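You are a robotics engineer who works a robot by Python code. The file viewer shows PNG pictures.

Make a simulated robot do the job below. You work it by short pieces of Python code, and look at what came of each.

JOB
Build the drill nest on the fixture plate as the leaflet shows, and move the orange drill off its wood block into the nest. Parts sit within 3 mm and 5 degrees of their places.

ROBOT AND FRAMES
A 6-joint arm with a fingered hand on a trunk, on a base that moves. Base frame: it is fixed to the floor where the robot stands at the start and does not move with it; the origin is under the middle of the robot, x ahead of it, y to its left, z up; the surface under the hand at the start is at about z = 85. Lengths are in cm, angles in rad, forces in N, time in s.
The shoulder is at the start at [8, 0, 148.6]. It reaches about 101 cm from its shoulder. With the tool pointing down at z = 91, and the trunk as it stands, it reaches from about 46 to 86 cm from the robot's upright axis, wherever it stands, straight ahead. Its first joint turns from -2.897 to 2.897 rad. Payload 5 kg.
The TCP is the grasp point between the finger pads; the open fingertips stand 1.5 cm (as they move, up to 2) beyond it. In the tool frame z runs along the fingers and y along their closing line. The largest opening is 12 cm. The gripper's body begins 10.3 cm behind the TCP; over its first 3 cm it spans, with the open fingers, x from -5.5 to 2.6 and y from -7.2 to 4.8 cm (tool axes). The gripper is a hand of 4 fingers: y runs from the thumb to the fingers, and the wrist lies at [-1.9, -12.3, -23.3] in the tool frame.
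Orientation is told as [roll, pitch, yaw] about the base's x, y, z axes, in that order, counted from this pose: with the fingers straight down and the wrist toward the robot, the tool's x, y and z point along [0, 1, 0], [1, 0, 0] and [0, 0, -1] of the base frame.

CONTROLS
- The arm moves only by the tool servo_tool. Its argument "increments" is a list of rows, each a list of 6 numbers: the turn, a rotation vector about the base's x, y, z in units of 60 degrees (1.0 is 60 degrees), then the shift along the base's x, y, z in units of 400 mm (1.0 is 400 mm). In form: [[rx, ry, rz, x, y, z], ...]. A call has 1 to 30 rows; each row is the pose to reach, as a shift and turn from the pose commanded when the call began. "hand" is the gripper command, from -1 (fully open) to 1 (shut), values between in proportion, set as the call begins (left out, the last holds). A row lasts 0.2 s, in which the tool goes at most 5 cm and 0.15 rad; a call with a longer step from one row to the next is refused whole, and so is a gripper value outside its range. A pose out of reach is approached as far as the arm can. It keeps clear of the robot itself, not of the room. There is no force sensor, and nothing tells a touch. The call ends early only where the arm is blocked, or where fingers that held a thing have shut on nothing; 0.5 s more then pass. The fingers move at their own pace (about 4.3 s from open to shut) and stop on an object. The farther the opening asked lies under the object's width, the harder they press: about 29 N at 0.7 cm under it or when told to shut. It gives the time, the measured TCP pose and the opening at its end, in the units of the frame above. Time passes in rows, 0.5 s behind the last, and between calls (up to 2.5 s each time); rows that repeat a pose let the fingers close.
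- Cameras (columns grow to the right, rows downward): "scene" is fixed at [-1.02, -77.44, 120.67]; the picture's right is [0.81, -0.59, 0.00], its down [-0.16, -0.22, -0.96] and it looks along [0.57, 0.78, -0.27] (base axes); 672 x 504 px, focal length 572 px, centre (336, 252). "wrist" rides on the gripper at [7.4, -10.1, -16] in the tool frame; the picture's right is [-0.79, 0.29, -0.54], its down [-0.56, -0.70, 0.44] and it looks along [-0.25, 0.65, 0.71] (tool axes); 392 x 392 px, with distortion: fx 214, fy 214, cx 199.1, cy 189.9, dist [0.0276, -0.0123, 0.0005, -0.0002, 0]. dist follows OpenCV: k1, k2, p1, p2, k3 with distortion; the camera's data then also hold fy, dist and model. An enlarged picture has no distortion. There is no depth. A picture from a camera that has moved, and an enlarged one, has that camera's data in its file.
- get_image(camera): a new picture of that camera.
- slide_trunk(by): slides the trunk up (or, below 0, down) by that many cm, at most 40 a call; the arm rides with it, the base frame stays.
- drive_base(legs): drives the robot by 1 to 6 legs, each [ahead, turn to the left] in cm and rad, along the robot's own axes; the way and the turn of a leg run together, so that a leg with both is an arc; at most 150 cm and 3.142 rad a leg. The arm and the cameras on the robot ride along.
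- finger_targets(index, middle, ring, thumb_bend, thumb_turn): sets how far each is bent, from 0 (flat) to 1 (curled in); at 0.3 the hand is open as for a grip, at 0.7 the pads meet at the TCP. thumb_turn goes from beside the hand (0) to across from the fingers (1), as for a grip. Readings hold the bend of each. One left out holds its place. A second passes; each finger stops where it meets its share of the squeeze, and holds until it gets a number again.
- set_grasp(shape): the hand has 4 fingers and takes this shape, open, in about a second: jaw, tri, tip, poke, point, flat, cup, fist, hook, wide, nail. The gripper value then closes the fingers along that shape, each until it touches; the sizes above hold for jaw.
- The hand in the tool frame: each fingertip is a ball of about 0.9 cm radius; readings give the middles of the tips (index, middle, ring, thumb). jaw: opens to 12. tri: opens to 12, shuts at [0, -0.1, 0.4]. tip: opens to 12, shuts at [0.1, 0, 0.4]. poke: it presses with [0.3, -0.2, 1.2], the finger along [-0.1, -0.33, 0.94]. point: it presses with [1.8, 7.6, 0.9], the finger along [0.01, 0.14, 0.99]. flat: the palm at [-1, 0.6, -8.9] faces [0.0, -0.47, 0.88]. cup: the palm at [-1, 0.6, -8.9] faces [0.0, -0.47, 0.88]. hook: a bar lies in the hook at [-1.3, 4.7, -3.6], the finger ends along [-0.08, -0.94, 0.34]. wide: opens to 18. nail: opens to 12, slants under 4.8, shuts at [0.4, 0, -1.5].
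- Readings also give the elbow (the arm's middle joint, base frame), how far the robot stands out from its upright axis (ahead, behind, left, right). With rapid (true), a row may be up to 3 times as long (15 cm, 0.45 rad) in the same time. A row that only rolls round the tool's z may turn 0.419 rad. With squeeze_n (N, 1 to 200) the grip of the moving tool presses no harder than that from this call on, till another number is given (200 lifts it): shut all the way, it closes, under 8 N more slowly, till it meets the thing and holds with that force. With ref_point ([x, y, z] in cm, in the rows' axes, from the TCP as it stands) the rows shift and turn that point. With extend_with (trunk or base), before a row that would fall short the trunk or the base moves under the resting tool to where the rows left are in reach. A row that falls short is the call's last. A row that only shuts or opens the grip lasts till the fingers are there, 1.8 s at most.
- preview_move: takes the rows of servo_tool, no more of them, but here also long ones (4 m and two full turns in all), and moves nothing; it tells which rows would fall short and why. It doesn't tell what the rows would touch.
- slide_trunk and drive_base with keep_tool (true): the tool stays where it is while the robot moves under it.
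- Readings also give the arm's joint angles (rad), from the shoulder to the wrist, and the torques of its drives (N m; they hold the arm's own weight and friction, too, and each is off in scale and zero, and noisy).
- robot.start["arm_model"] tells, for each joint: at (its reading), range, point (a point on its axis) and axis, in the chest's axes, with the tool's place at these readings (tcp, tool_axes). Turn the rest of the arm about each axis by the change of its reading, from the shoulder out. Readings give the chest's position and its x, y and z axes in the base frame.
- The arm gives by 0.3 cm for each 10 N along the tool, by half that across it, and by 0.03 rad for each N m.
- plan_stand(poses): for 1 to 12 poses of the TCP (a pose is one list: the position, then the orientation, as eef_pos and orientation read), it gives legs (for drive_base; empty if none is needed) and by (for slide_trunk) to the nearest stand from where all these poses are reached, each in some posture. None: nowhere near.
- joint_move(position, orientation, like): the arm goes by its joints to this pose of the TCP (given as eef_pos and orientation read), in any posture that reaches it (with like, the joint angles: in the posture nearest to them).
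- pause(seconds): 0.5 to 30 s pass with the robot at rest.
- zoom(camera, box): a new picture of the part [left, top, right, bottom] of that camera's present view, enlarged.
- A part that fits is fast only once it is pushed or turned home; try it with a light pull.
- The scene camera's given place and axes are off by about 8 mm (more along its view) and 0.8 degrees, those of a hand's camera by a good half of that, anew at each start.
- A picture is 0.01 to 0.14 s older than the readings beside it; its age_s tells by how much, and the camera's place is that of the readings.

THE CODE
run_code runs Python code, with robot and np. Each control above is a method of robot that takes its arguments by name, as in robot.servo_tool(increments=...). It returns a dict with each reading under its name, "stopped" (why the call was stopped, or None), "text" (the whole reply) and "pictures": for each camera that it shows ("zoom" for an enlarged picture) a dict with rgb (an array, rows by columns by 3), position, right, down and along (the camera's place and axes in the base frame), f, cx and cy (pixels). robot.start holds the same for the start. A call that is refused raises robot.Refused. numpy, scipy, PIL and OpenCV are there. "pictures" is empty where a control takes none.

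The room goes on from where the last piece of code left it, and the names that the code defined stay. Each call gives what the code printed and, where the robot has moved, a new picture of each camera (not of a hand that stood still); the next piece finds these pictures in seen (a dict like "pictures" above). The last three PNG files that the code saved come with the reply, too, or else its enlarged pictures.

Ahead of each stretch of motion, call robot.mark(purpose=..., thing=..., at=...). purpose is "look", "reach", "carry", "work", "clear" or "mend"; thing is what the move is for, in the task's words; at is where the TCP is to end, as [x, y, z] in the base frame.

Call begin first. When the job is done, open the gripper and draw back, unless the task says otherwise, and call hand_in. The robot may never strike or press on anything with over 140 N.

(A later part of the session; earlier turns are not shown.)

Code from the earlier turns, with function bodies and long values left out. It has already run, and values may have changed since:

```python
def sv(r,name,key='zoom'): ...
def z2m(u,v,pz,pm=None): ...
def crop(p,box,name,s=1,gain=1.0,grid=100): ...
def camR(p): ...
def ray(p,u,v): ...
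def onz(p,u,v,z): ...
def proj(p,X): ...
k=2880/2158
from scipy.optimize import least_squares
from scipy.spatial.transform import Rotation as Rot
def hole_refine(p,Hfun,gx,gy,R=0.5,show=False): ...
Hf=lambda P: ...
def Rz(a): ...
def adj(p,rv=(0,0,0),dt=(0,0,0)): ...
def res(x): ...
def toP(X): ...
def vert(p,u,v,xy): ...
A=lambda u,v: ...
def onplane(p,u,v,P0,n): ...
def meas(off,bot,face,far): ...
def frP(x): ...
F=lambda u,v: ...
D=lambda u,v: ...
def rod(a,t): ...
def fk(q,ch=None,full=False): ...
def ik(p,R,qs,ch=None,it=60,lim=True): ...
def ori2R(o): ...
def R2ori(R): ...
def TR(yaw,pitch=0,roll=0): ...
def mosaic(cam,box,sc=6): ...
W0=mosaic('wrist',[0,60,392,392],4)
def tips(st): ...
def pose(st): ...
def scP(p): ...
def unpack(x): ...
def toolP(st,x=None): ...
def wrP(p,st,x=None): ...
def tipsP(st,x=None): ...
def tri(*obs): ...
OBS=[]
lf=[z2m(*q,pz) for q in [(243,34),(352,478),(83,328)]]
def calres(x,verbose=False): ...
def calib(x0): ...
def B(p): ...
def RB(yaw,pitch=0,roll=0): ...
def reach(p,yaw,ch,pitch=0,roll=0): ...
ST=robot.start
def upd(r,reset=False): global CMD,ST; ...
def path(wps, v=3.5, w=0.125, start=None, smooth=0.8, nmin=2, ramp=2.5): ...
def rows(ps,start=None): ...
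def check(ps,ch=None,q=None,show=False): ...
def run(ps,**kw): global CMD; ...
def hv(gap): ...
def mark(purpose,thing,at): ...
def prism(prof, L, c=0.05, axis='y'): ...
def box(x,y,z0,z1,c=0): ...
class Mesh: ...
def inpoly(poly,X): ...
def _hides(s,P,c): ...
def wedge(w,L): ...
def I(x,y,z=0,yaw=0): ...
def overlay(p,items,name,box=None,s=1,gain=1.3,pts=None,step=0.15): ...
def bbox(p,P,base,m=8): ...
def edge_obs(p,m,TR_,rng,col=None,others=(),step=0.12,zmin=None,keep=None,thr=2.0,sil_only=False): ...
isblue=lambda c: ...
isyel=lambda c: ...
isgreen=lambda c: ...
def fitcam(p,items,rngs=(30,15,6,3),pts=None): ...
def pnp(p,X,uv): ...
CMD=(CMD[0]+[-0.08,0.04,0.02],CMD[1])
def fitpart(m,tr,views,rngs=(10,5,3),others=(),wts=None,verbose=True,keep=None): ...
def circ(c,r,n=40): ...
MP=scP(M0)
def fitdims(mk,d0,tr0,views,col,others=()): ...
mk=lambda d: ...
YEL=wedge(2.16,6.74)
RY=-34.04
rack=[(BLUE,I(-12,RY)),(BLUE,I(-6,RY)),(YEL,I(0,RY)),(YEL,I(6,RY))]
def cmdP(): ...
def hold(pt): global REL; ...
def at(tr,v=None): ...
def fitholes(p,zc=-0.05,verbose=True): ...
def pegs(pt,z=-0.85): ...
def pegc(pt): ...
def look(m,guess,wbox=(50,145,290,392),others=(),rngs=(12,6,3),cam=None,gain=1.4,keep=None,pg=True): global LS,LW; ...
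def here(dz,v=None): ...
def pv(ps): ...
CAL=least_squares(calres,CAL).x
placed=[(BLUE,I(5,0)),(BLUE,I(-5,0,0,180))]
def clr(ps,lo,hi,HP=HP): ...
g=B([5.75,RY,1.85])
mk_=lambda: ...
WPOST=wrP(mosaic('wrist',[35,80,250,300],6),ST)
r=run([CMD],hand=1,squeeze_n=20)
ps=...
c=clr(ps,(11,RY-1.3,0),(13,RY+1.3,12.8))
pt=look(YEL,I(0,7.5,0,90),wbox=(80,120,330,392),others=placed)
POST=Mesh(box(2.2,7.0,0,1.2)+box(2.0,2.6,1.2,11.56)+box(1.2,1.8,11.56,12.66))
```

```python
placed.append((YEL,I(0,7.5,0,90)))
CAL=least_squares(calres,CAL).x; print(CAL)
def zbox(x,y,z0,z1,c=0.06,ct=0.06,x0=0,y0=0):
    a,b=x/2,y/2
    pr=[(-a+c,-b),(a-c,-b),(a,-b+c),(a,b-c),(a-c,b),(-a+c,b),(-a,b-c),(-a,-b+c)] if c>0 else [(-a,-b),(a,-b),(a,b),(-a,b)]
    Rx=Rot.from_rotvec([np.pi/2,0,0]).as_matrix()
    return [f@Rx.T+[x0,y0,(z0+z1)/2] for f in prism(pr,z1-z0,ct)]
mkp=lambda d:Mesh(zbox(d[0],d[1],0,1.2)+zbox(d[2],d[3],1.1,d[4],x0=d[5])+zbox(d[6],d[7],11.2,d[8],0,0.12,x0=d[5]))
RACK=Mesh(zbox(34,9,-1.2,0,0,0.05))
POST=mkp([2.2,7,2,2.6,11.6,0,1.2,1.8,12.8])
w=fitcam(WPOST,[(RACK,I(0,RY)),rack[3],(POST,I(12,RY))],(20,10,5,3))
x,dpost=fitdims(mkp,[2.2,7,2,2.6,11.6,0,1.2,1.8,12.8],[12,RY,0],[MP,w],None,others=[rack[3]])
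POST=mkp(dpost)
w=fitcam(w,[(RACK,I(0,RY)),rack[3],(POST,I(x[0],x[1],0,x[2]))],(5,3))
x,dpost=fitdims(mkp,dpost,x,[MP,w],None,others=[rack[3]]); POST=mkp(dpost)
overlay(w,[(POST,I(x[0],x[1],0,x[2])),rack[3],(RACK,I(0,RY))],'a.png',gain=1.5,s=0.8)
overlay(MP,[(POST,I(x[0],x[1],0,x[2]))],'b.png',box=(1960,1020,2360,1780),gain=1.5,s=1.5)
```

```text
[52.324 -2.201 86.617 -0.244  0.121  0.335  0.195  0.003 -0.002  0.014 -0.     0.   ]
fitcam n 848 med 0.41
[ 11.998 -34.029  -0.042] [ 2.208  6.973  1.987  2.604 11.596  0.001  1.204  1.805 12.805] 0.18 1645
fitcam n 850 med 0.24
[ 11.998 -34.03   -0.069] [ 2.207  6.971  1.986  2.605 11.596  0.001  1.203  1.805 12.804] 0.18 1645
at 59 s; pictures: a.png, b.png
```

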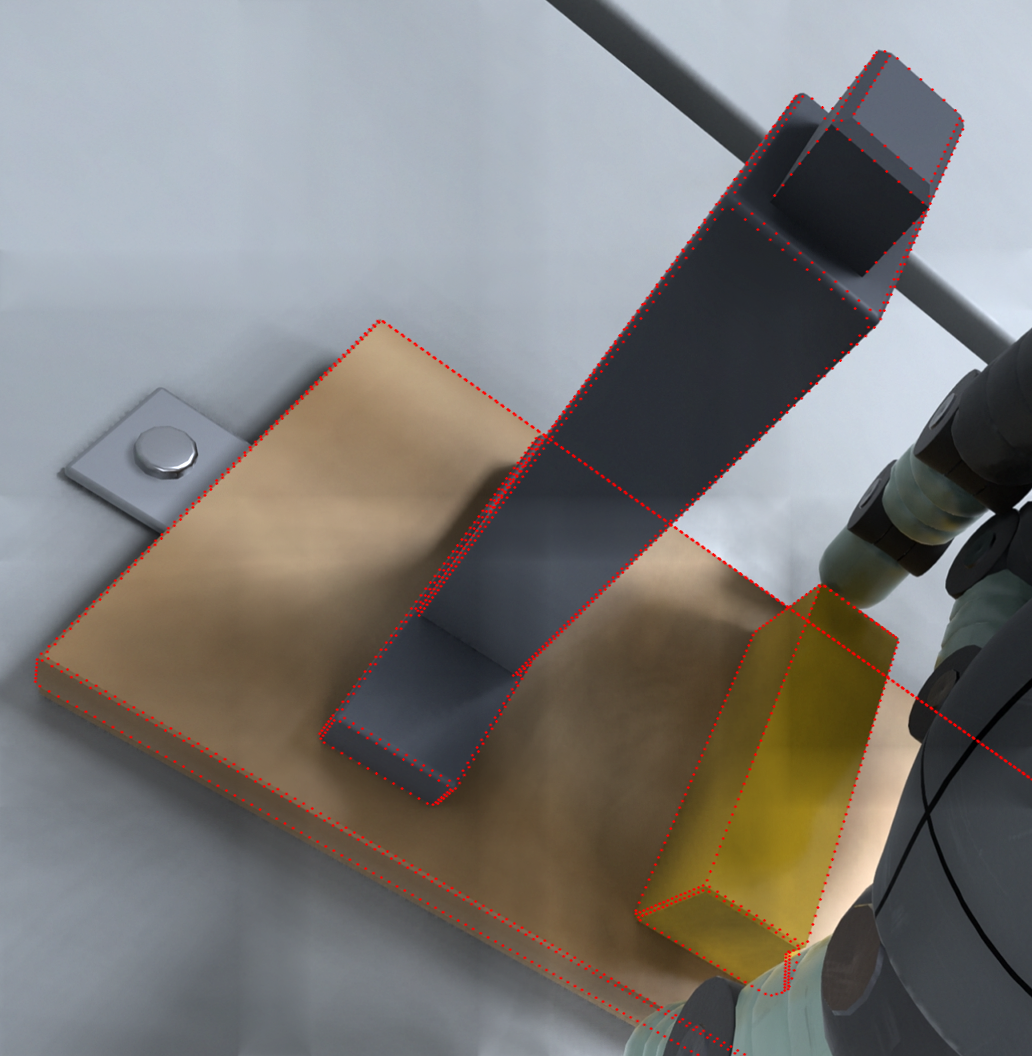

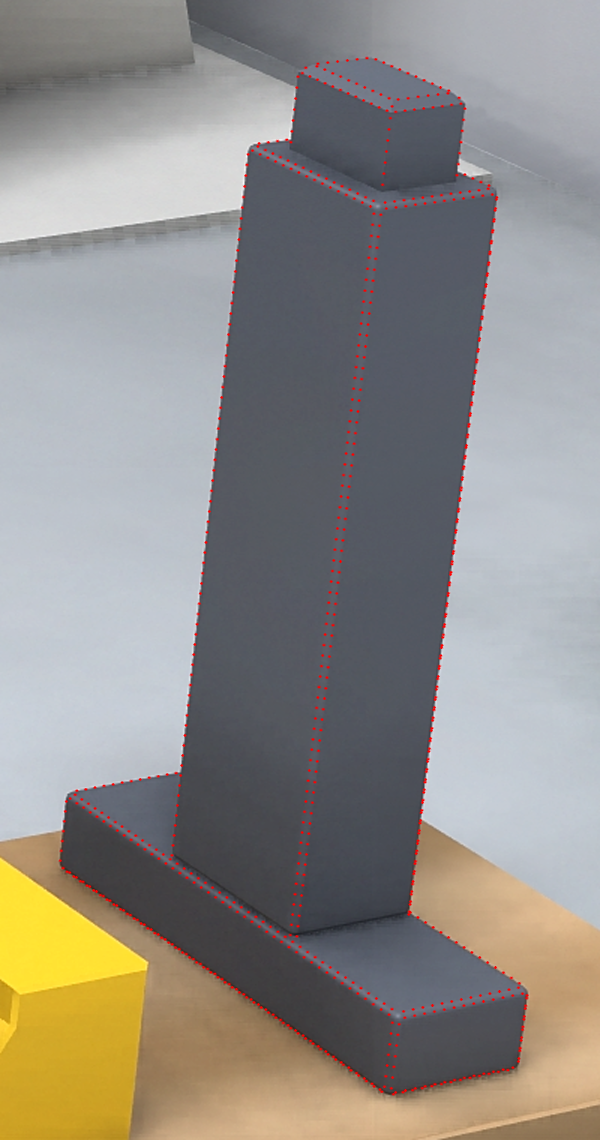

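```python
POST=mkp([2.2,6.99,2,2.6,11.6,0,1.2,1.8,12.8])
mark('clear','second yellow end block',here(4.0)[0])
h0=here(0.25)
run([h0]*3+path([here(4.0,2)],start=h0,ramp=1),hand=hv(9.0))
g=B([12,RY,10.6]); mark('reach','grey post',g)
ps=path([(B([10,-26,15.8]),RB(-75)),(B([12,RY,15.8]),RB(-90)),(g,RB(-90),1.7)],v=4.4,w=0.135,smooth=0.9,ramp=2)
print(clr(ps,(11,RY-1.3,0),(13,RY+1.3,12.8),np.array([(0,3.4,.5,1),(0,-3.4,.4,1)])))
if check(ps) and 'every row' in pv(ps)['text']:
    run(ps,hand=hv(5.0))
    W5=mosaic('wrist',[100,150,300,345],6); S5=mosaic('scene',[470,245,582,329])
    overlay(wrP(W5,ST),[(POST,I(12,RY))],'a.png',pts=tipsP(ST),s=0.8); overlay(scP(S5),[(POST,I(12,RY))],'b.png',pts=tipsP(ST),s=1.3)
```

```text
t 60.3 stop None TCP(P) [-0.06  7.11  5.76] rpy [ 0.18  0.27 -0.05] err [-0.08 -0.06  0.13] [ 0.06  0.13 -0.2 ] gap 9.02
   tips [[-0.03, 5.39, 0.56], [-1.18, -0.41, -5.61], [-3.34, -0.83, -6.57], [-0.01, -5.52, 0.45]] bend [0.4, 0.93, 0.95, 0.39, 0.99] 
   q [-0.169, -0.093, 0.0, 1.805, -0.265, -1.127, 0.456] tau [0.68, 9.83, 0.43, 7.85, -0.29, 1.08, -0.03] chest [0.16, 0.06, 155.67]
[38.8 36.1 32.2 28.3 24.4 20.5 16.7 12.9  9.2  5.7  2.6  1.5  1.5  1.1  1.1  1.1  1.1]
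rows 17 margins [2.38 1.05 0.71 2.24 0.37 1.69]
every row is in reach
fingertips at the last pose, as now bent (base frame): [[54.5, -43.4, 96.8], [54.7, -37.5, 102.9], [52.7, -36.6, 103.9], [57.1, -32.8, 96.9]]
t 64.0 stop None TCP(P) [ 11.93 -34.1   10.7 ] rpy [  0.07   0.   -90.01] err [-0.08 -0.04  0.1 ] [-0.01 -0.07 -0.01] gap 4.95
   tips [[-0.05, 3.37, 0.3], [-1.05, -0.43, -5.6], [-3.3, -0.78, -6.5], [-0.01, -3.46, 0.34]] bend [0.53, 0.93, 0.95, 0.54, 1.0] 
   q [0.485, 0.443, 0.0, 1.246, -0.623, -1.52, 1.307] tau [1.1, 22.03, 0.43, 7.57, -1.21, 0.4, 0.24] chest [0.13, 0.05, 155.67]
at 64 s; pictures: scene, wrist, a.png, b.png
```

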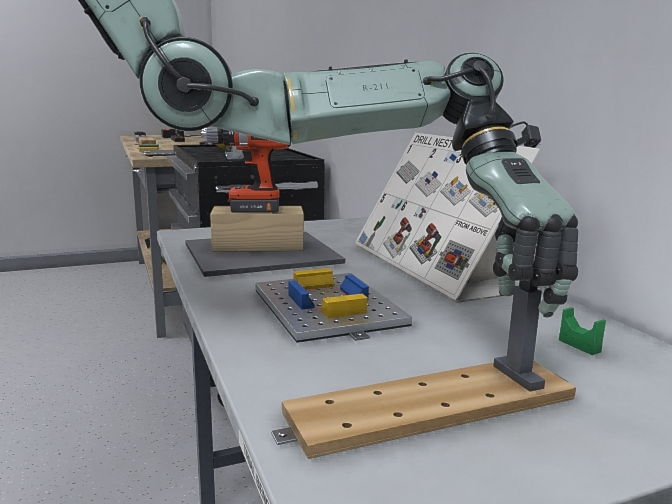

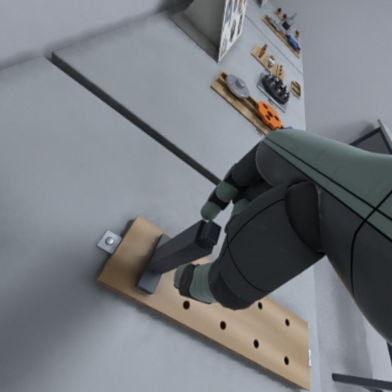

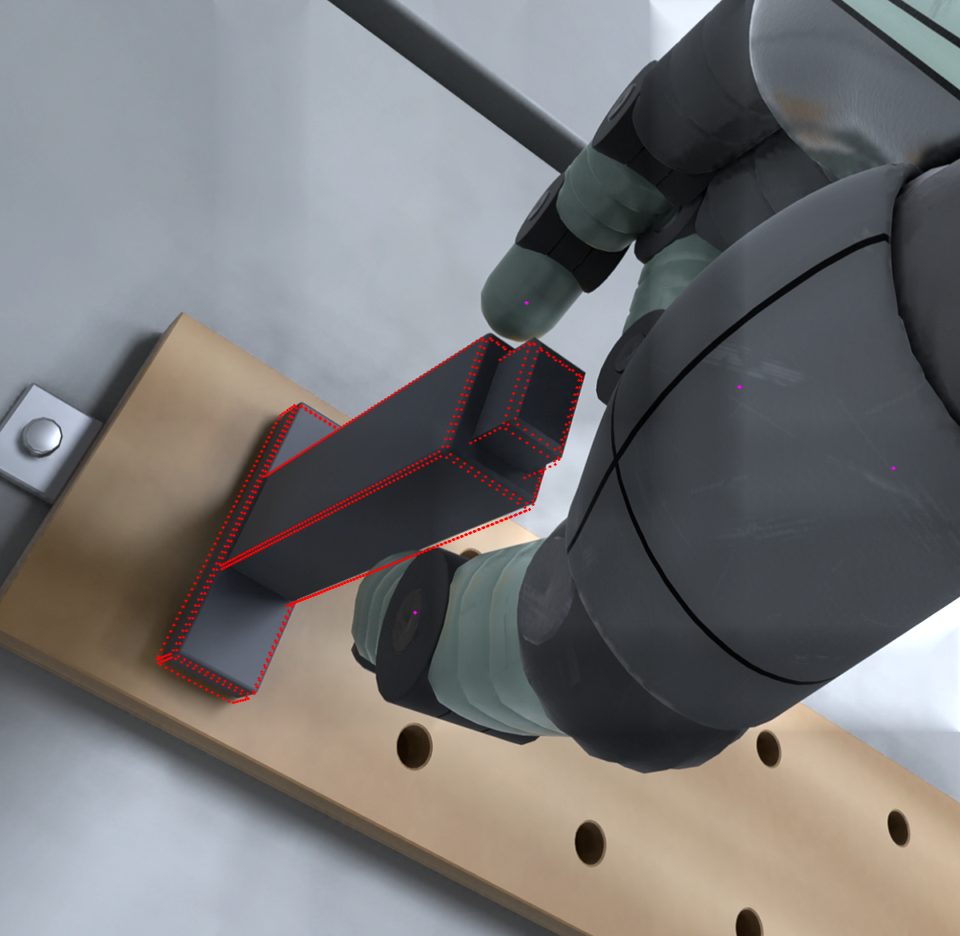

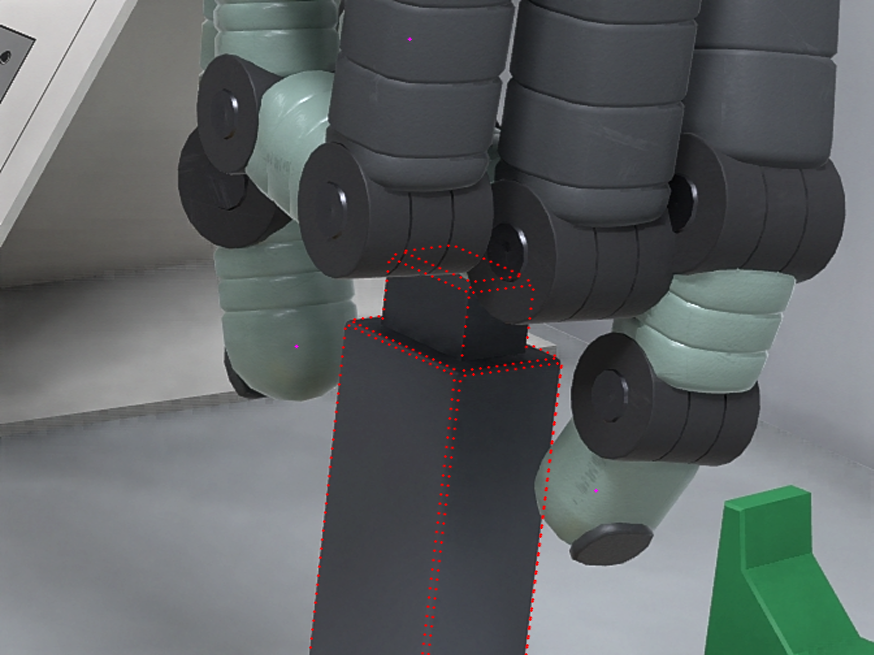

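```python
r=run([CMD],hand=1,squeeze_n=20)
pt=look(POST,I(12,RY),wbox=(90,170,320,392),cam=lambda p:fitcam(p,[(RACK,I(0,RY))],(10,5,3)),rngs=(15,8,4,3))
```

```text
t 65.9 stop None TCP(P) [ 11.95 -34.13  10.65] rpy [  0.13  -0.05 -90.01] err [-0.07 -0.08  0.05] [-0.08 -0.11 -0.01] gap 1.95
   tips [[0.28, 1.83, 0.51], [-1.07, -0.36, -6.16], [-3.25, -0.77, -7.07], [-0.01, -2.03, 0.25]] bend [0.63, 0.96, 0.98, 0.63, 1.0] 
   q [0.485, 0.443, 0.0, 1.246, -0.623, -1.518, 1.309] tau [0.13, 22.73, 0.97, 8.34, -1.16, 0.5, 0.08] chest [0.15, 0.02, 155.67]
fitcam n 613 med 0.16
 cam vs reading [ 0.066 -0.447  0.114]
part n [389, 662] med 0.28 T [ 11.983 -33.959  -0.   ] rpy [-0.02  0.21  2.39] sd [0.08 0.04 0.14] [0.006 0.011 0.006]
 pegs [ 12.084 -36.457  -0.849  11.875 -31.461  -0.851]
at 66 s; pictures: scene, wrist, a.png, b.png
```

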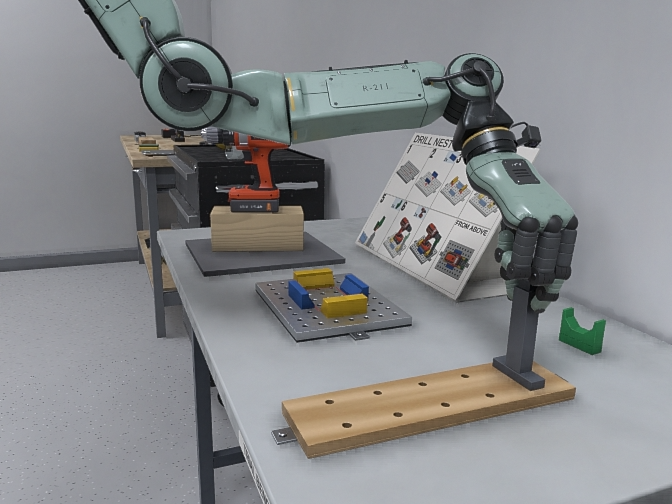

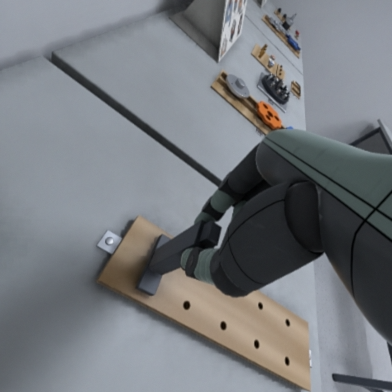

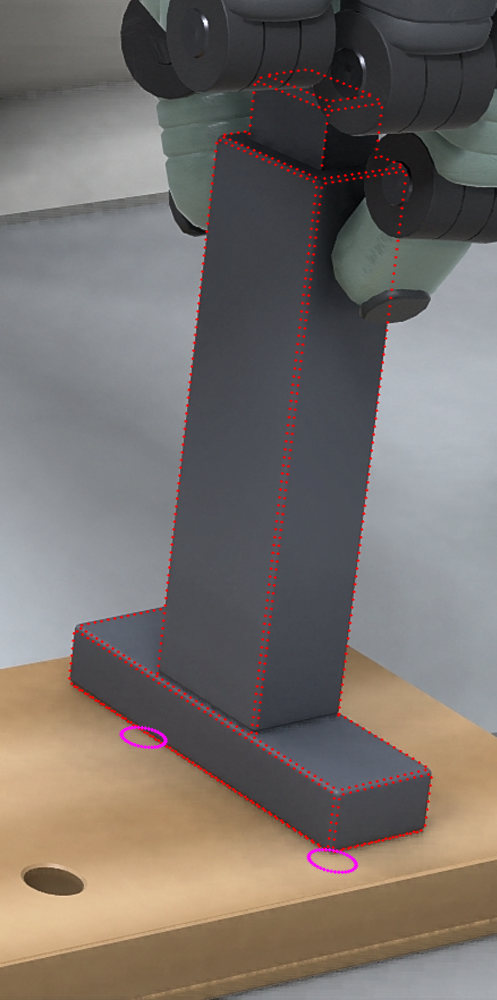

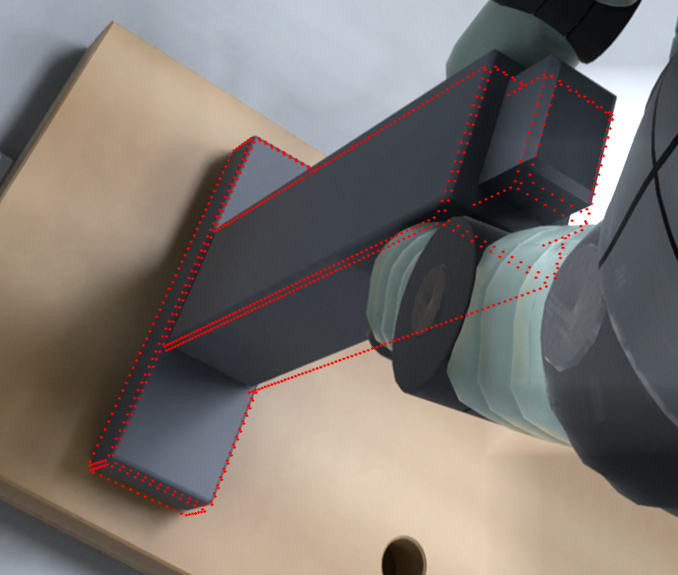

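```python
hold(I(12,RY,0,2.4))
ps=path([at(I(12,RY,1.5,1),0.7),at(I(12,RY,3.3,2),1.6),at(I(0,-10.8,3.6,90)),at(I(0,-10.3,2.2,90),1.2)],v=4.0,w=0.13,smooth=0.9,ramp=2)
if check(ps) and 'every row' in pv(ps+[at(I(0,-10,-0.3,90))])['text']:
    mark('carry','grey post',at(I(0,-10,0,90))[0])
    run(ps)
    pt=look(POST,I(0,-10.3,2.2,90),rngs=(25,15,8,4,3),wbox=(10,110,240,370),others=placed)
```

```text
rows 19 margins [2.38 1.01 0.48 2.23 0.42 1.69]
every row is in reach
fingertips at the last pose, as now bent (base frame): [[51.7, -12.2, 96.5], [49.2, -12.9, 103.2], [48.2, -14.9, 104.1], [48.0, -11.4, 96.7]]
t 70.2 stop None TCP(P) [  0.11 -10.27  12.89] rpy [ 0.18  0.16 -2.57] err [0.11 0.01 0.09] [ 0.21  0.1  -0.17] gap 1.94
   tips [[0.28, 1.83, 0.51], [-1.14, -0.31, -6.9], [-3.35, -0.44, -7.75], [0.16, -2.06, 0.29]] bend [0.63, 1.0, 1.0, 0.63, 1.0] 
   q [0.342, -0.14, 0.0, 2.063, 0.035, -1.279, -0.051] tau [-0.3, 9.76, 0.7, 9.44, 0.21, 1.29, 0.21] chest [0.14, 0.05, 155.67]
holes 7 r 0.417 rms 0.0083 cam [-9.52  -2.367 28.72 ]
 cam vs reading [-0.257  0.125 -0.005]
part n [737, 810] med 0.27 T [ -0.171 -10.073   2.224] rpy [ 0.7  -0.31 88.58] sd [0.04 0.04 0.14] [0.005 0.005 0.005]
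 pegs [  2.317 -10.13    1.343  -2.681 -10.007   1.404]
at 70 s; pictures: scene, wrist, a.png, b.png
```

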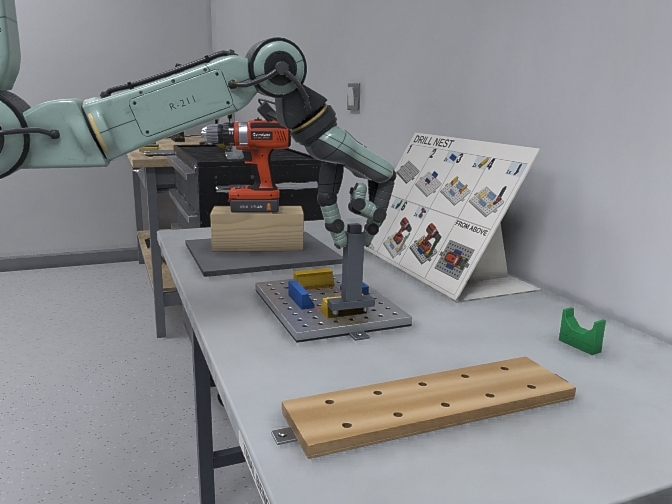

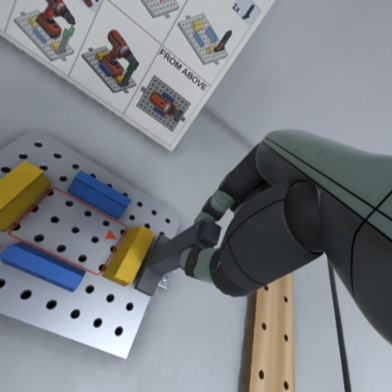

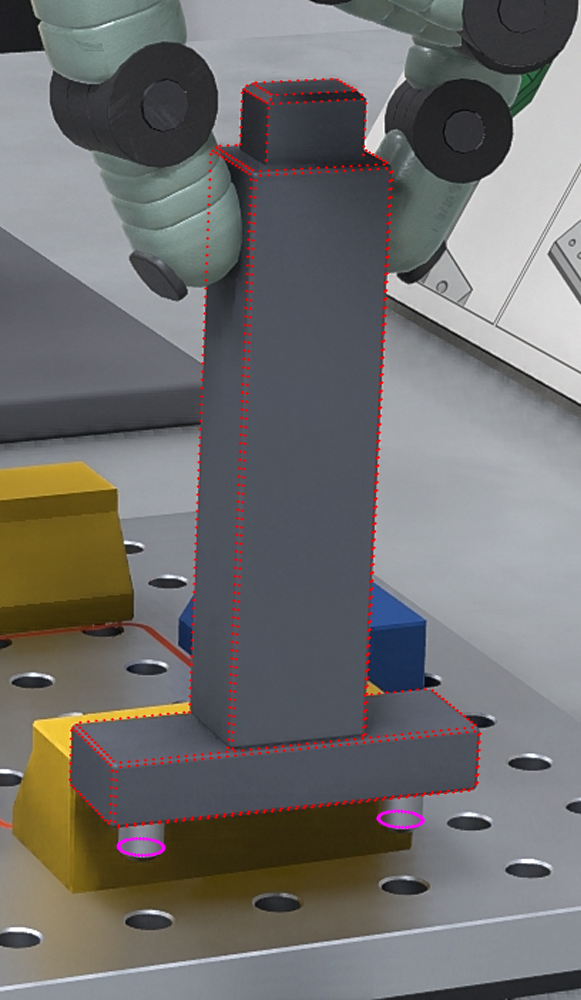

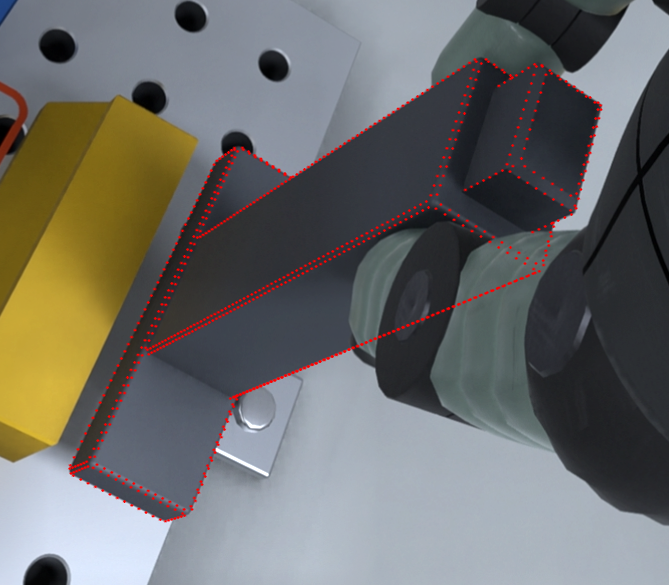

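```python
def cam2(p):
    p=fitholes(p); return fitcam(p,placed,(4,3),pts=None) if False else p
hold(pt)
run(path([at(I(0,-10,1.25,90))],v=0.4,ramp=0.6))
pt=look(POST,I(0,-10,1.25,90),rngs=(12,6,3),wbox=(0,110,240,380),others=placed)
print(fitcam(LW,placed,(4,3))['position'])
```

```text
t 71.3 stop None TCP(P) [  0.06 -10.06  11.86] rpy [-0.17 -0.64 -0.74] err [0.03 0.1  0.03] [0.14 0.03 0.24] gap 1.94
   tips [[0.28, 1.83, 0.51], [-1.1, -0.36, -7.0], [-3.35, -0.44, -7.75], [0.23, -1.97, 0.32]] bend [0.63, 1.0, 1.0, 0.63, 1.0] 
   q [0.351, -0.152, 0.0, 2.039, 0.056, -1.234, -0.093] tau [1.08, 9.79, 0.66, 8.69, 0.29, 1.27, 0.05] chest [0.16, 0.04, 155.67]
holes 7 r 0.416 rms 0.0068 cam [-9.909 -2.535 27.549]
 cam vs reading [-0.132 -0.04   0.036]
part n [712, 806] med 0.23 T [ 0.028 -9.938  1.194] rpy [-0.14 -0.58 86.75] sd [0.03 0.04 0.13] [0.005 0.005 0.005]
 pegs [  2.527 -10.071   0.35   -2.465  -9.788   0.338]
fitcam n 1136 med 0.4
[-10.066  -2.469  27.393]
at 71 s; pictures: scene, wrist, a.png, b.png
```

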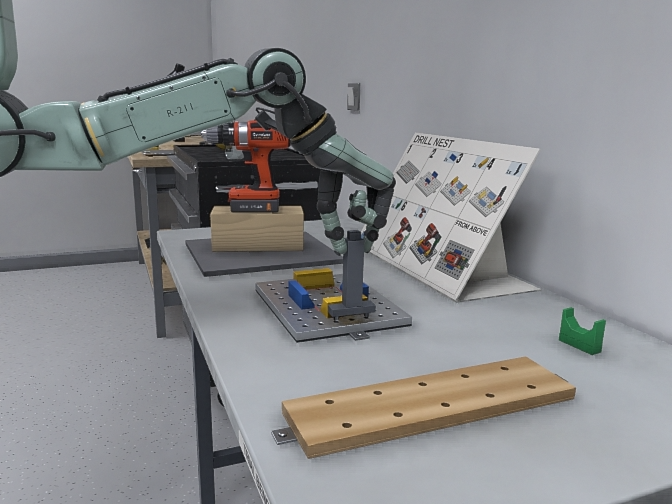

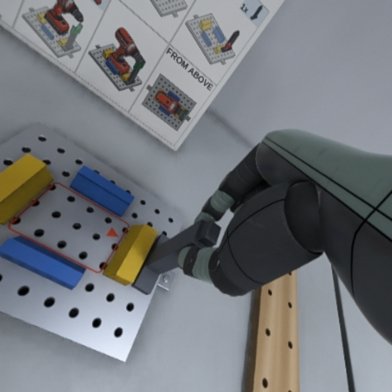

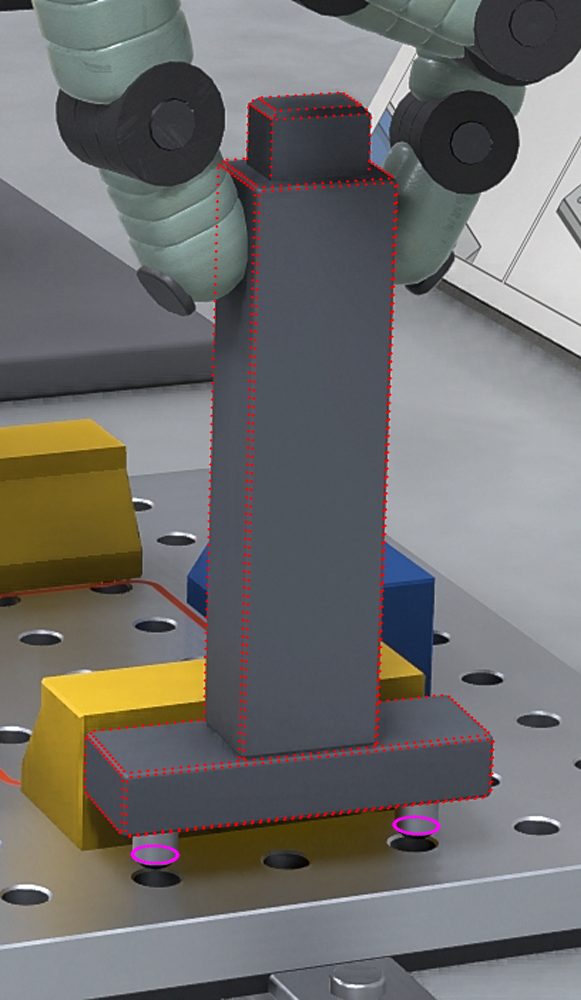

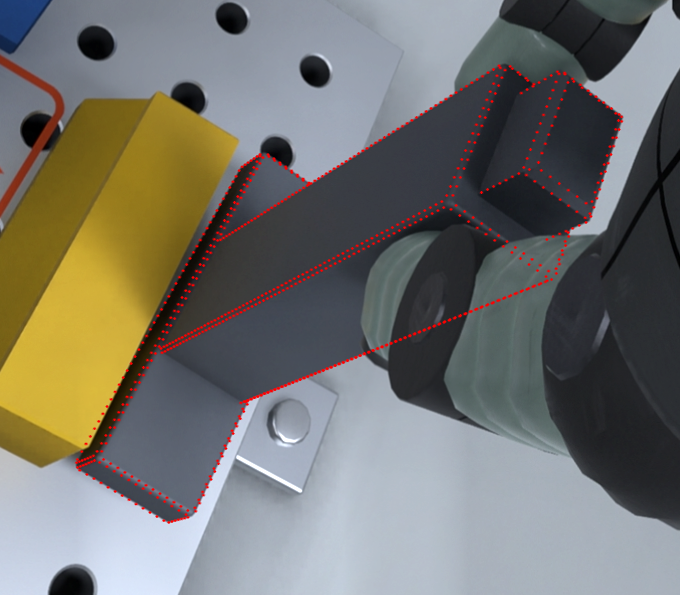

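```python
hold(pt); mark('work','grey post',at(I(0,-10,0,90))[0])
run([at(I(0,-10,1.14,90.5)),at(I(0,-10,0.95,90.5)),at(I(0,-10,0.68,90.5))])
pt=look(POST,I(0,-10,0.7,90),rngs=(15,8,4,3),wbox=(0,110,240,380),others=placed)
```

```text
t 72.1 stop None TCP(P) [  0.17 -10.12  11.6 ] rpy [-0.46 -0.59  2.76] err [ 0.11 -0.03  0.29] [ 0.4  -0.12 -0.02] gap 1.93
   tips [[0.19, 1.89, 0.49], [-1.1, -0.36, -7.0], [-3.35, -0.44, -7.75], [0.23, -1.97, 0.32]] bend [0.63, 1.0, 1.0, 0.63, 1.0] 
   q [0.367, -0.145, 0.0, 2.023, 0.101, -1.229, -0.175] tau [0.24, 8.15, 0.43, 6.93, 0.23, 0.84, 0.17] chest [-0.03, -0.02, 155.56]
holes 8 r 0.415 rms 0.0078 cam [-10.325  -2.962  27.18 ]
 cam vs reading [-0.233  0.12  -0.045]
part n [708, 808] med 0.2 T [  0.033 -10.01    0.88 ] rpy [ 0.04  0.17 90.6 ] sd [0.03 0.04 0.12] [0.005 0.005 0.005]
 pegs [  2.533  -9.987   0.028  -2.467 -10.039   0.032]
at 72 s; pictures: scene, wrist, a.png, b.png
```

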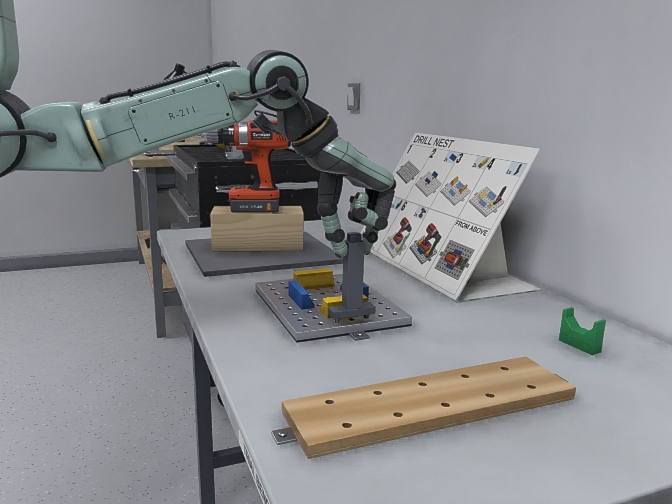

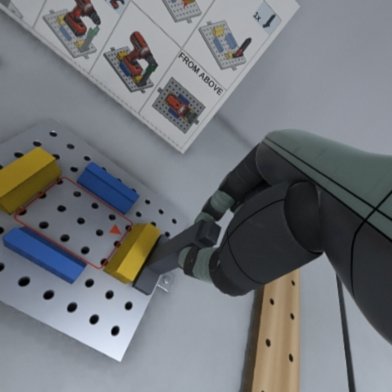

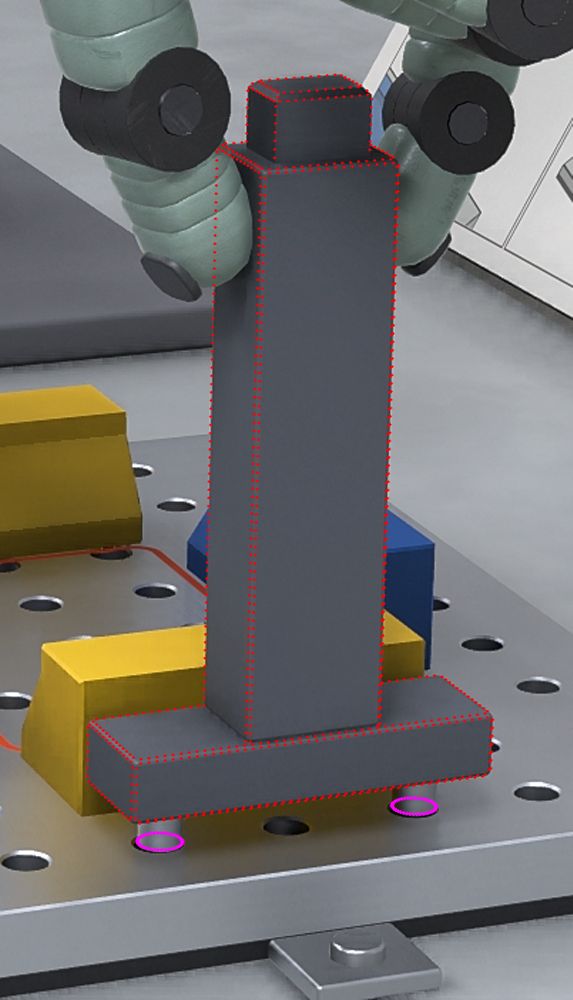

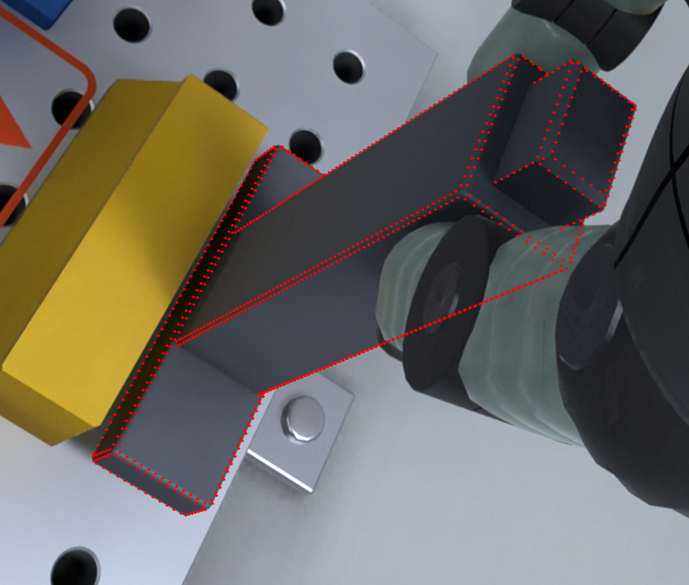

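```python
hold((pt[0]-[0,0,0.2],pt[1]))
run([at(I(-0.01,-10,0.86,89.95)),at(I(-0.01,-10,0.78,89.95)),at(I(-0.01,-10,0.55,89.95))])
pt=look(POST,I(0,-10,0.7,90),rngs=(15,8,4,3),wbox=(0,110,240,380),others=placed)
```

```text
t 73.2 stop None TCP(P) [  0.08 -10.16  11.39] rpy [-0.45 -0.59  2.24] err [ 0.07 -0.04  0.21] [ 0.25 -0.05  0.11] gap 1.9
   tips [[0.19, 1.89, 0.49], [-1.1, -0.36, -7.0], [-3.35, -0.44, -7.75], [0.23, -1.97, 0.32]] bend [0.63, 1.0, 1.0, 0.63, 1.0] 
   q [0.365, -0.15, 0.0, 2.021, 0.096, -1.22, -0.164] tau [0.04, 9.77, 0.63, 8.47, 0.3, 1.38, 0.11] chest [-0.06, -0.18, 155.62]
holes 8 r 0.414 rms 0.0077 cam [-10.339  -2.902  26.916]
 cam vs reading [-0.219  0.131 -0.099]
part n [719, 804] med 0.25 T [ -0.024 -10.005   0.591] rpy [-0.04 -0.1  90.19] sd [0.04 0.04 0.14] [0.006 0.006 0.005]
 pegs [  2.477  -9.995  -0.257  -2.523 -10.012  -0.261]
at 73 s; pictures: scene, wrist, a.png, b.png
```

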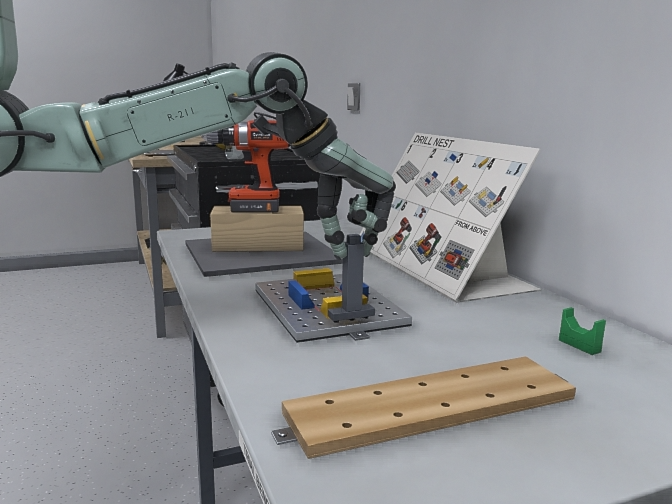

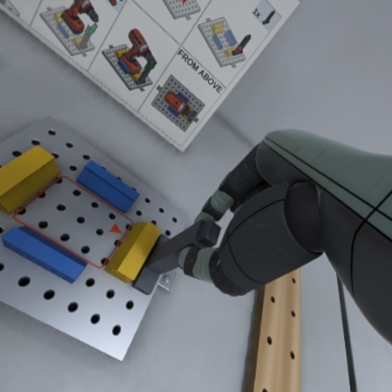

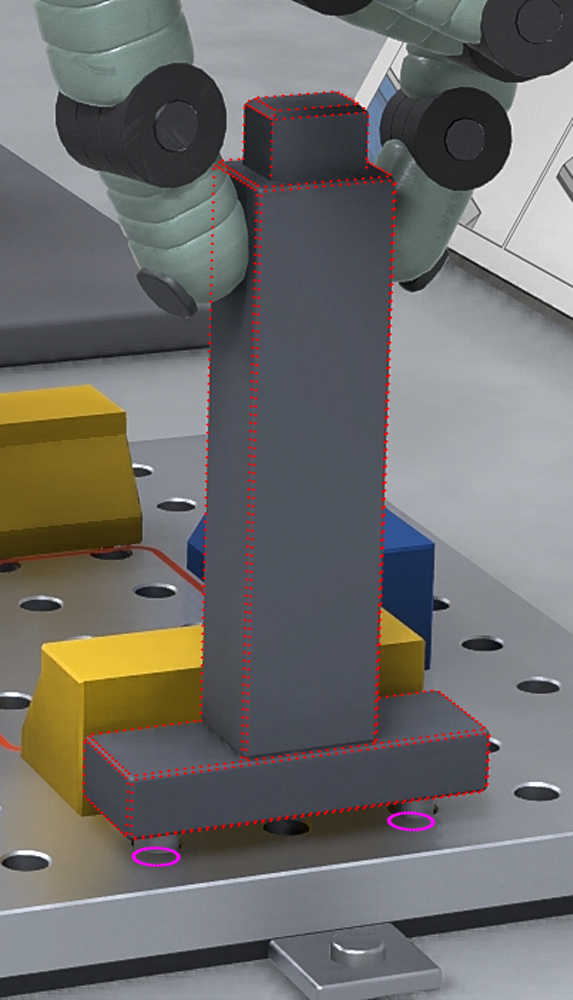

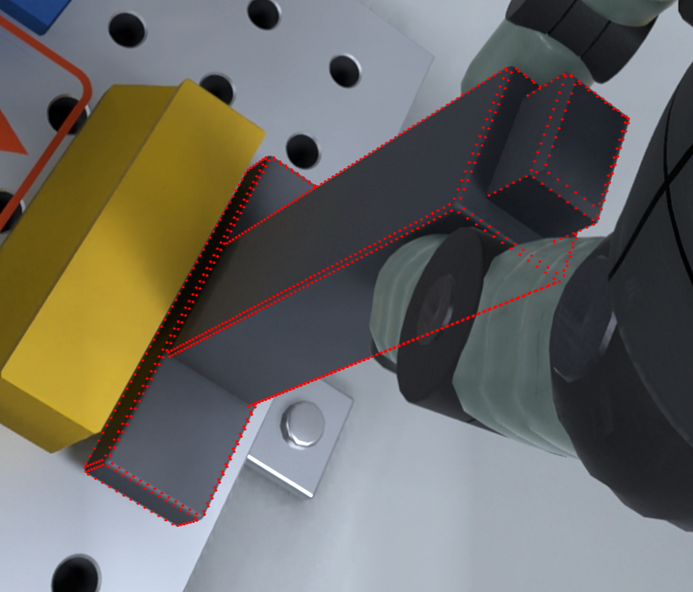

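```python
hold(pt)
run(path([at(I(-0.01,-10,-0.3,90.05))],v=0.35,ramp=0.4))
pt=look(POST,I(0,-10,0,90),rngs=(15,8,4,3),wbox=(0,110,240,380),others=placed)
```

```text
t 73.9 stop None TCP(P) [  0.09 -10.18  10.87] rpy [-0.45 -0.7   2.24] err [ 0.04 -0.08  0.58] [ 0.31 -0.22  0.25] gap 1.9
   tips [[0.19, 1.89, 0.49], [-1.1, -0.36, -7.0], [-3.35, -0.44, -7.75], [0.23, -1.97, 0.32]] bend [0.63, 1.0, 1.0, 0.63, 1.0] 
   q [0.365, -0.154, 0.0, 2.002, 0.096, -1.199, -0.166] tau [0.3, 7.11, 0.0, 5.51, 0.15, 0.85, -0.03] chest [-0.19, 0.09, 155.57]
holes 10 r 0.415 rms 0.0081 cam [-10.293  -2.906  26.285]
 cam vs reading [-0.147  0.147 -0.19 ]
part n [591, 806] med 0.33 T [ -0.017 -10.004  -0.003] rpy [ 0.05  0.04 90.25] sd [0.05 0.05 0.16] [0.007 0.007 0.005]
 pegs [  2.482  -9.994  -0.855  -2.518 -10.015  -0.851]
at 74 s; pictures: scene, wrist, a.png, b.png
```

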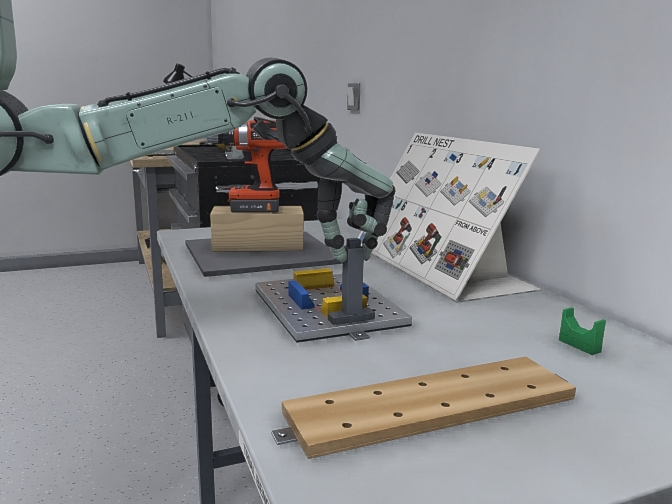

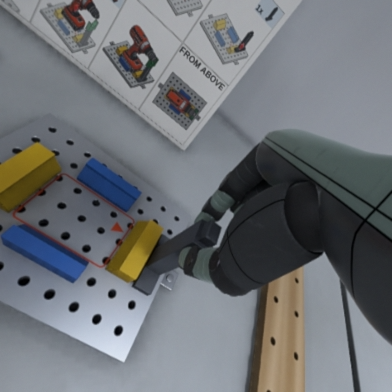

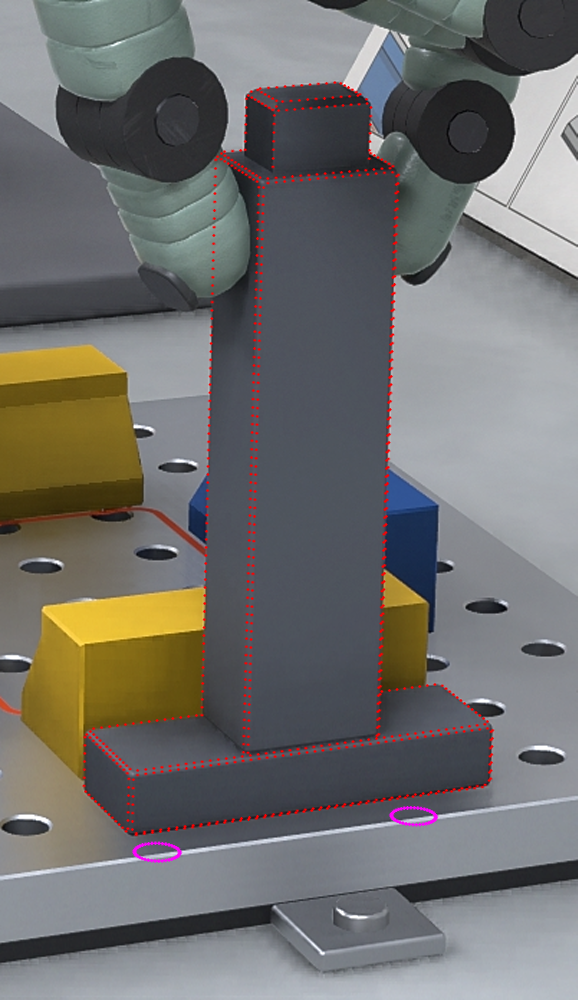

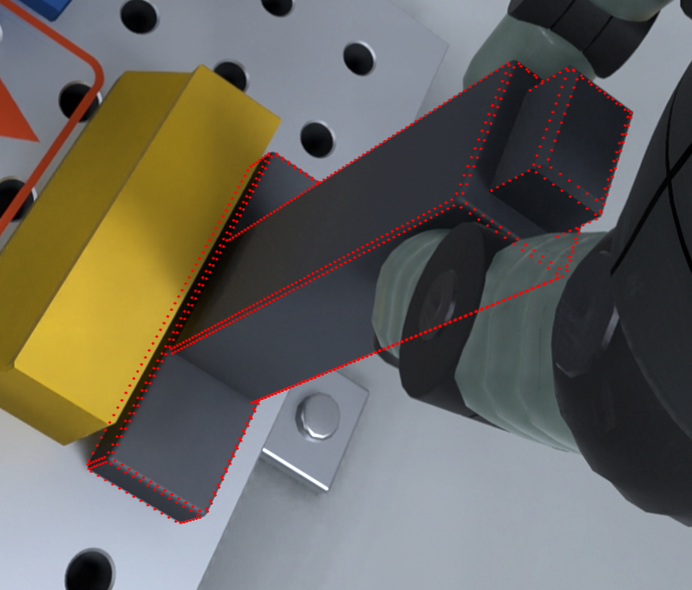

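```python
placed.append((POST,I(0,-10,0,90)))
def mkg(d):
    L,tb,tu,H,hb,a,b,zb,c,zc=d
    pr=[(-L/2,hb),(L/2,hb),(L/2,H),(a,H),(b,zb),(c,zc),(-c,zc),(-b,zb),(-a,H),(-L/2,H)]
    return Mesh(zbox(tb,L,0,hb,0,0.05)+prism(pr,tu,0.05,'x'))
dg=[5.8,2.05,2.0,4.95,1.29,2.48,2.29,3.79,1.0,2.48]
W0P=wrP(W0,robot.start)
def shiftcam(p,dz): return dict(p,position=p['position']+[0,0,dz])
xg,dg=fitdims(mkg,dg,[29.16,-26.86,7.7],[shiftcam(MP,1.6)],isgreen)
xg,dg=fitdims(mkg,dg,xg,[shiftcam(MP,1.6)],isgreen)
GREEN=mkg(dg); GREEN.col=isgreen; G0=I(xg[0],xg[1],-1.6,xg[2])
overlay(MP,[(GREEN,G0)],'a.png',box=(2360,1210,2710,1560),s=2.5); overlay(W0P,[(GREEN,G0)],'b.png',box=(1240,1140,1460,1300),s=3)
for a,b in [(lf[0],(934,78)),(lf[1],(1054,1097)),(lf[2],(491,553))]: print(tri((MP,a),(W0P,b)))
for q in [(1714,850),(1565,795)]: print(onz(MP,q[0]*k,q[1]*k,-1.4))
```

```text
[ 29.074 -26.935   7.929] [5.809 1.988 1.973 4.995 1.364 2.451 2.25  3.846 0.977 2.596] 0.04 549
[ 29.074 -26.935   7.93 ] [5.809 1.988 1.973 4.996 1.364 2.451 2.25  3.846 0.977 2.596] 0.04 549
[36.086 36.942 24.862]
[21.955 -5.414 -1.076]
[21.145 36.668 -1.178]
[41.456 -4.641 -1.4  ]
[40.309  3.654 -1.4  ]
at 74 s; pictures: a.png, b.png
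```

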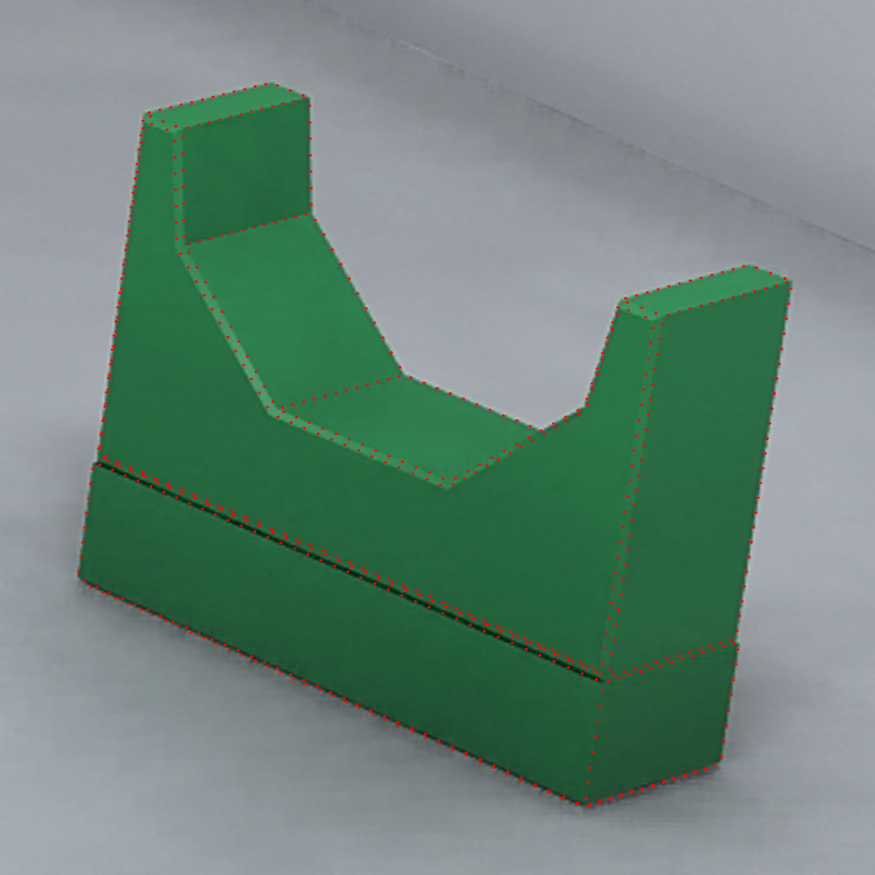

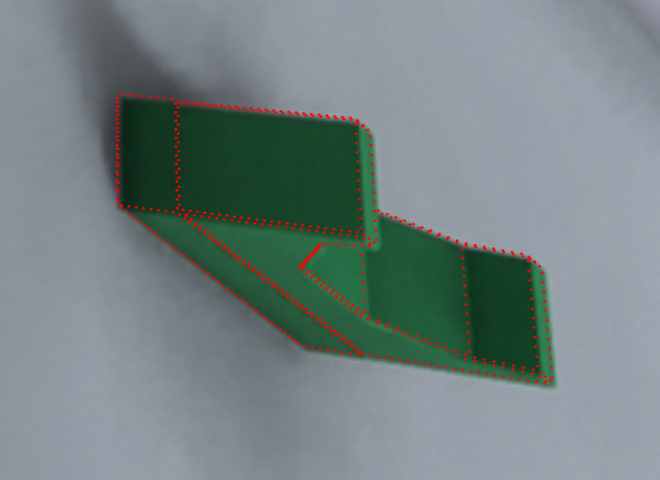

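```python
GREEN=mkg([5.8,2.0,1.98,5.0,1.36,2.45,2.25,3.85,0.98,2.6]); GREEN.col=isgreen
Rg=RB(xg[2]-90,0,18); gp=B([xg[0],xg[1],-1.6+3.4])-Rg@np.array([0,-0.05,0.42])
h0=here(0.35); psA=[h0]*3+path([here(5.0,2)],start=h0,ramp=1)
psB=path([(gp+[0,0,13.5],Rg)],start=psA[-1],v=4.2,w=0.135,ramp=2)
check(psA+psB); ch=np.array(ST['chest position'])
q,_=ik(*psB[-1],np.array(ST['joint angles']),ch); print(q,gp)
check([(gp+[0,0,3.5],Rg),(gp,Rg)],ch-[0,0,10],q,True)
check([(gp,Rg)],ch-[0,0,13.5],q,True)
check([(B([0,-10,z]),RB(0,0,18)) for z in (20,15)],ch,np.array(ST['joint angles']),True)
r=pv(psA+psB+path([(B([0,-10,19]),RB(0,0,18)),(B([0,-10,15]),RB(0,0,18))],start=psB[-1]))
```

```text
rows 21 margins [2.49 1.   0.45 2.27 0.66 1.49]
[ 0.365  0.672  0.     0.946 -0.588 -1.206  1.515] [ 73.892 -35.4    88.812]
[ 73.9 -35.4  92.3] [ 18.  -0. -96.] [ 0.36  0.67  0.    0.95 -0.59 -1.21  1.52] elb [ 34. -10. 116.] wr [ 66. -22. 114.]
[ 73.9 -35.4  88.8] [ 18.  -0. -96.] [ 0.36  0.69  0.    0.81 -0.62 -1.11  1.59] elb [ 35. -10. 117.] wr [ 66. -22. 110.]
rows 2 margins [2.5  1.47 0.78 2.24 0.8  1.41]
[ 73.9 -35.4  88.8] [ 18.  -0. -96.] [ 0.36  0.67  0.    0.95 -0.59 -1.21  1.52] elb [ 34. -10. 113.] wr [ 66. -22. 110.]
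rows 1 margins [2.5  1.49 0.91 2.27 0.8  1.49]
[ 49.9 -11.9 106.6] [ 18.   0. -14.] [ 0.57 -0.05  0.    2.14  0.44 -1.52 -0.11] elb [  9.  -1. 115.] wr [ 36. -18. 128.]
[ 49.9 -11.9 101.6] [ 18.   0. -14.] [ 0.57 -0.09  0.    2.03  0.45 -1.38 -0.18] elb [  8.   0. 115.] wr [ 36. -18. 123.]
rows 2 margins [2.3  1.06 0.42 2.42 0.49 2.83]
every row is in reach
fingertips at the last pose, as now bent (base frame): [[51.8, -12.0, 101.3], [48.9, -15.0, 108.0], [48.1, -17.2, 108.1], [48.0, -11.2, 101.5]]
at 74 s; pictures: scene, wrist
```

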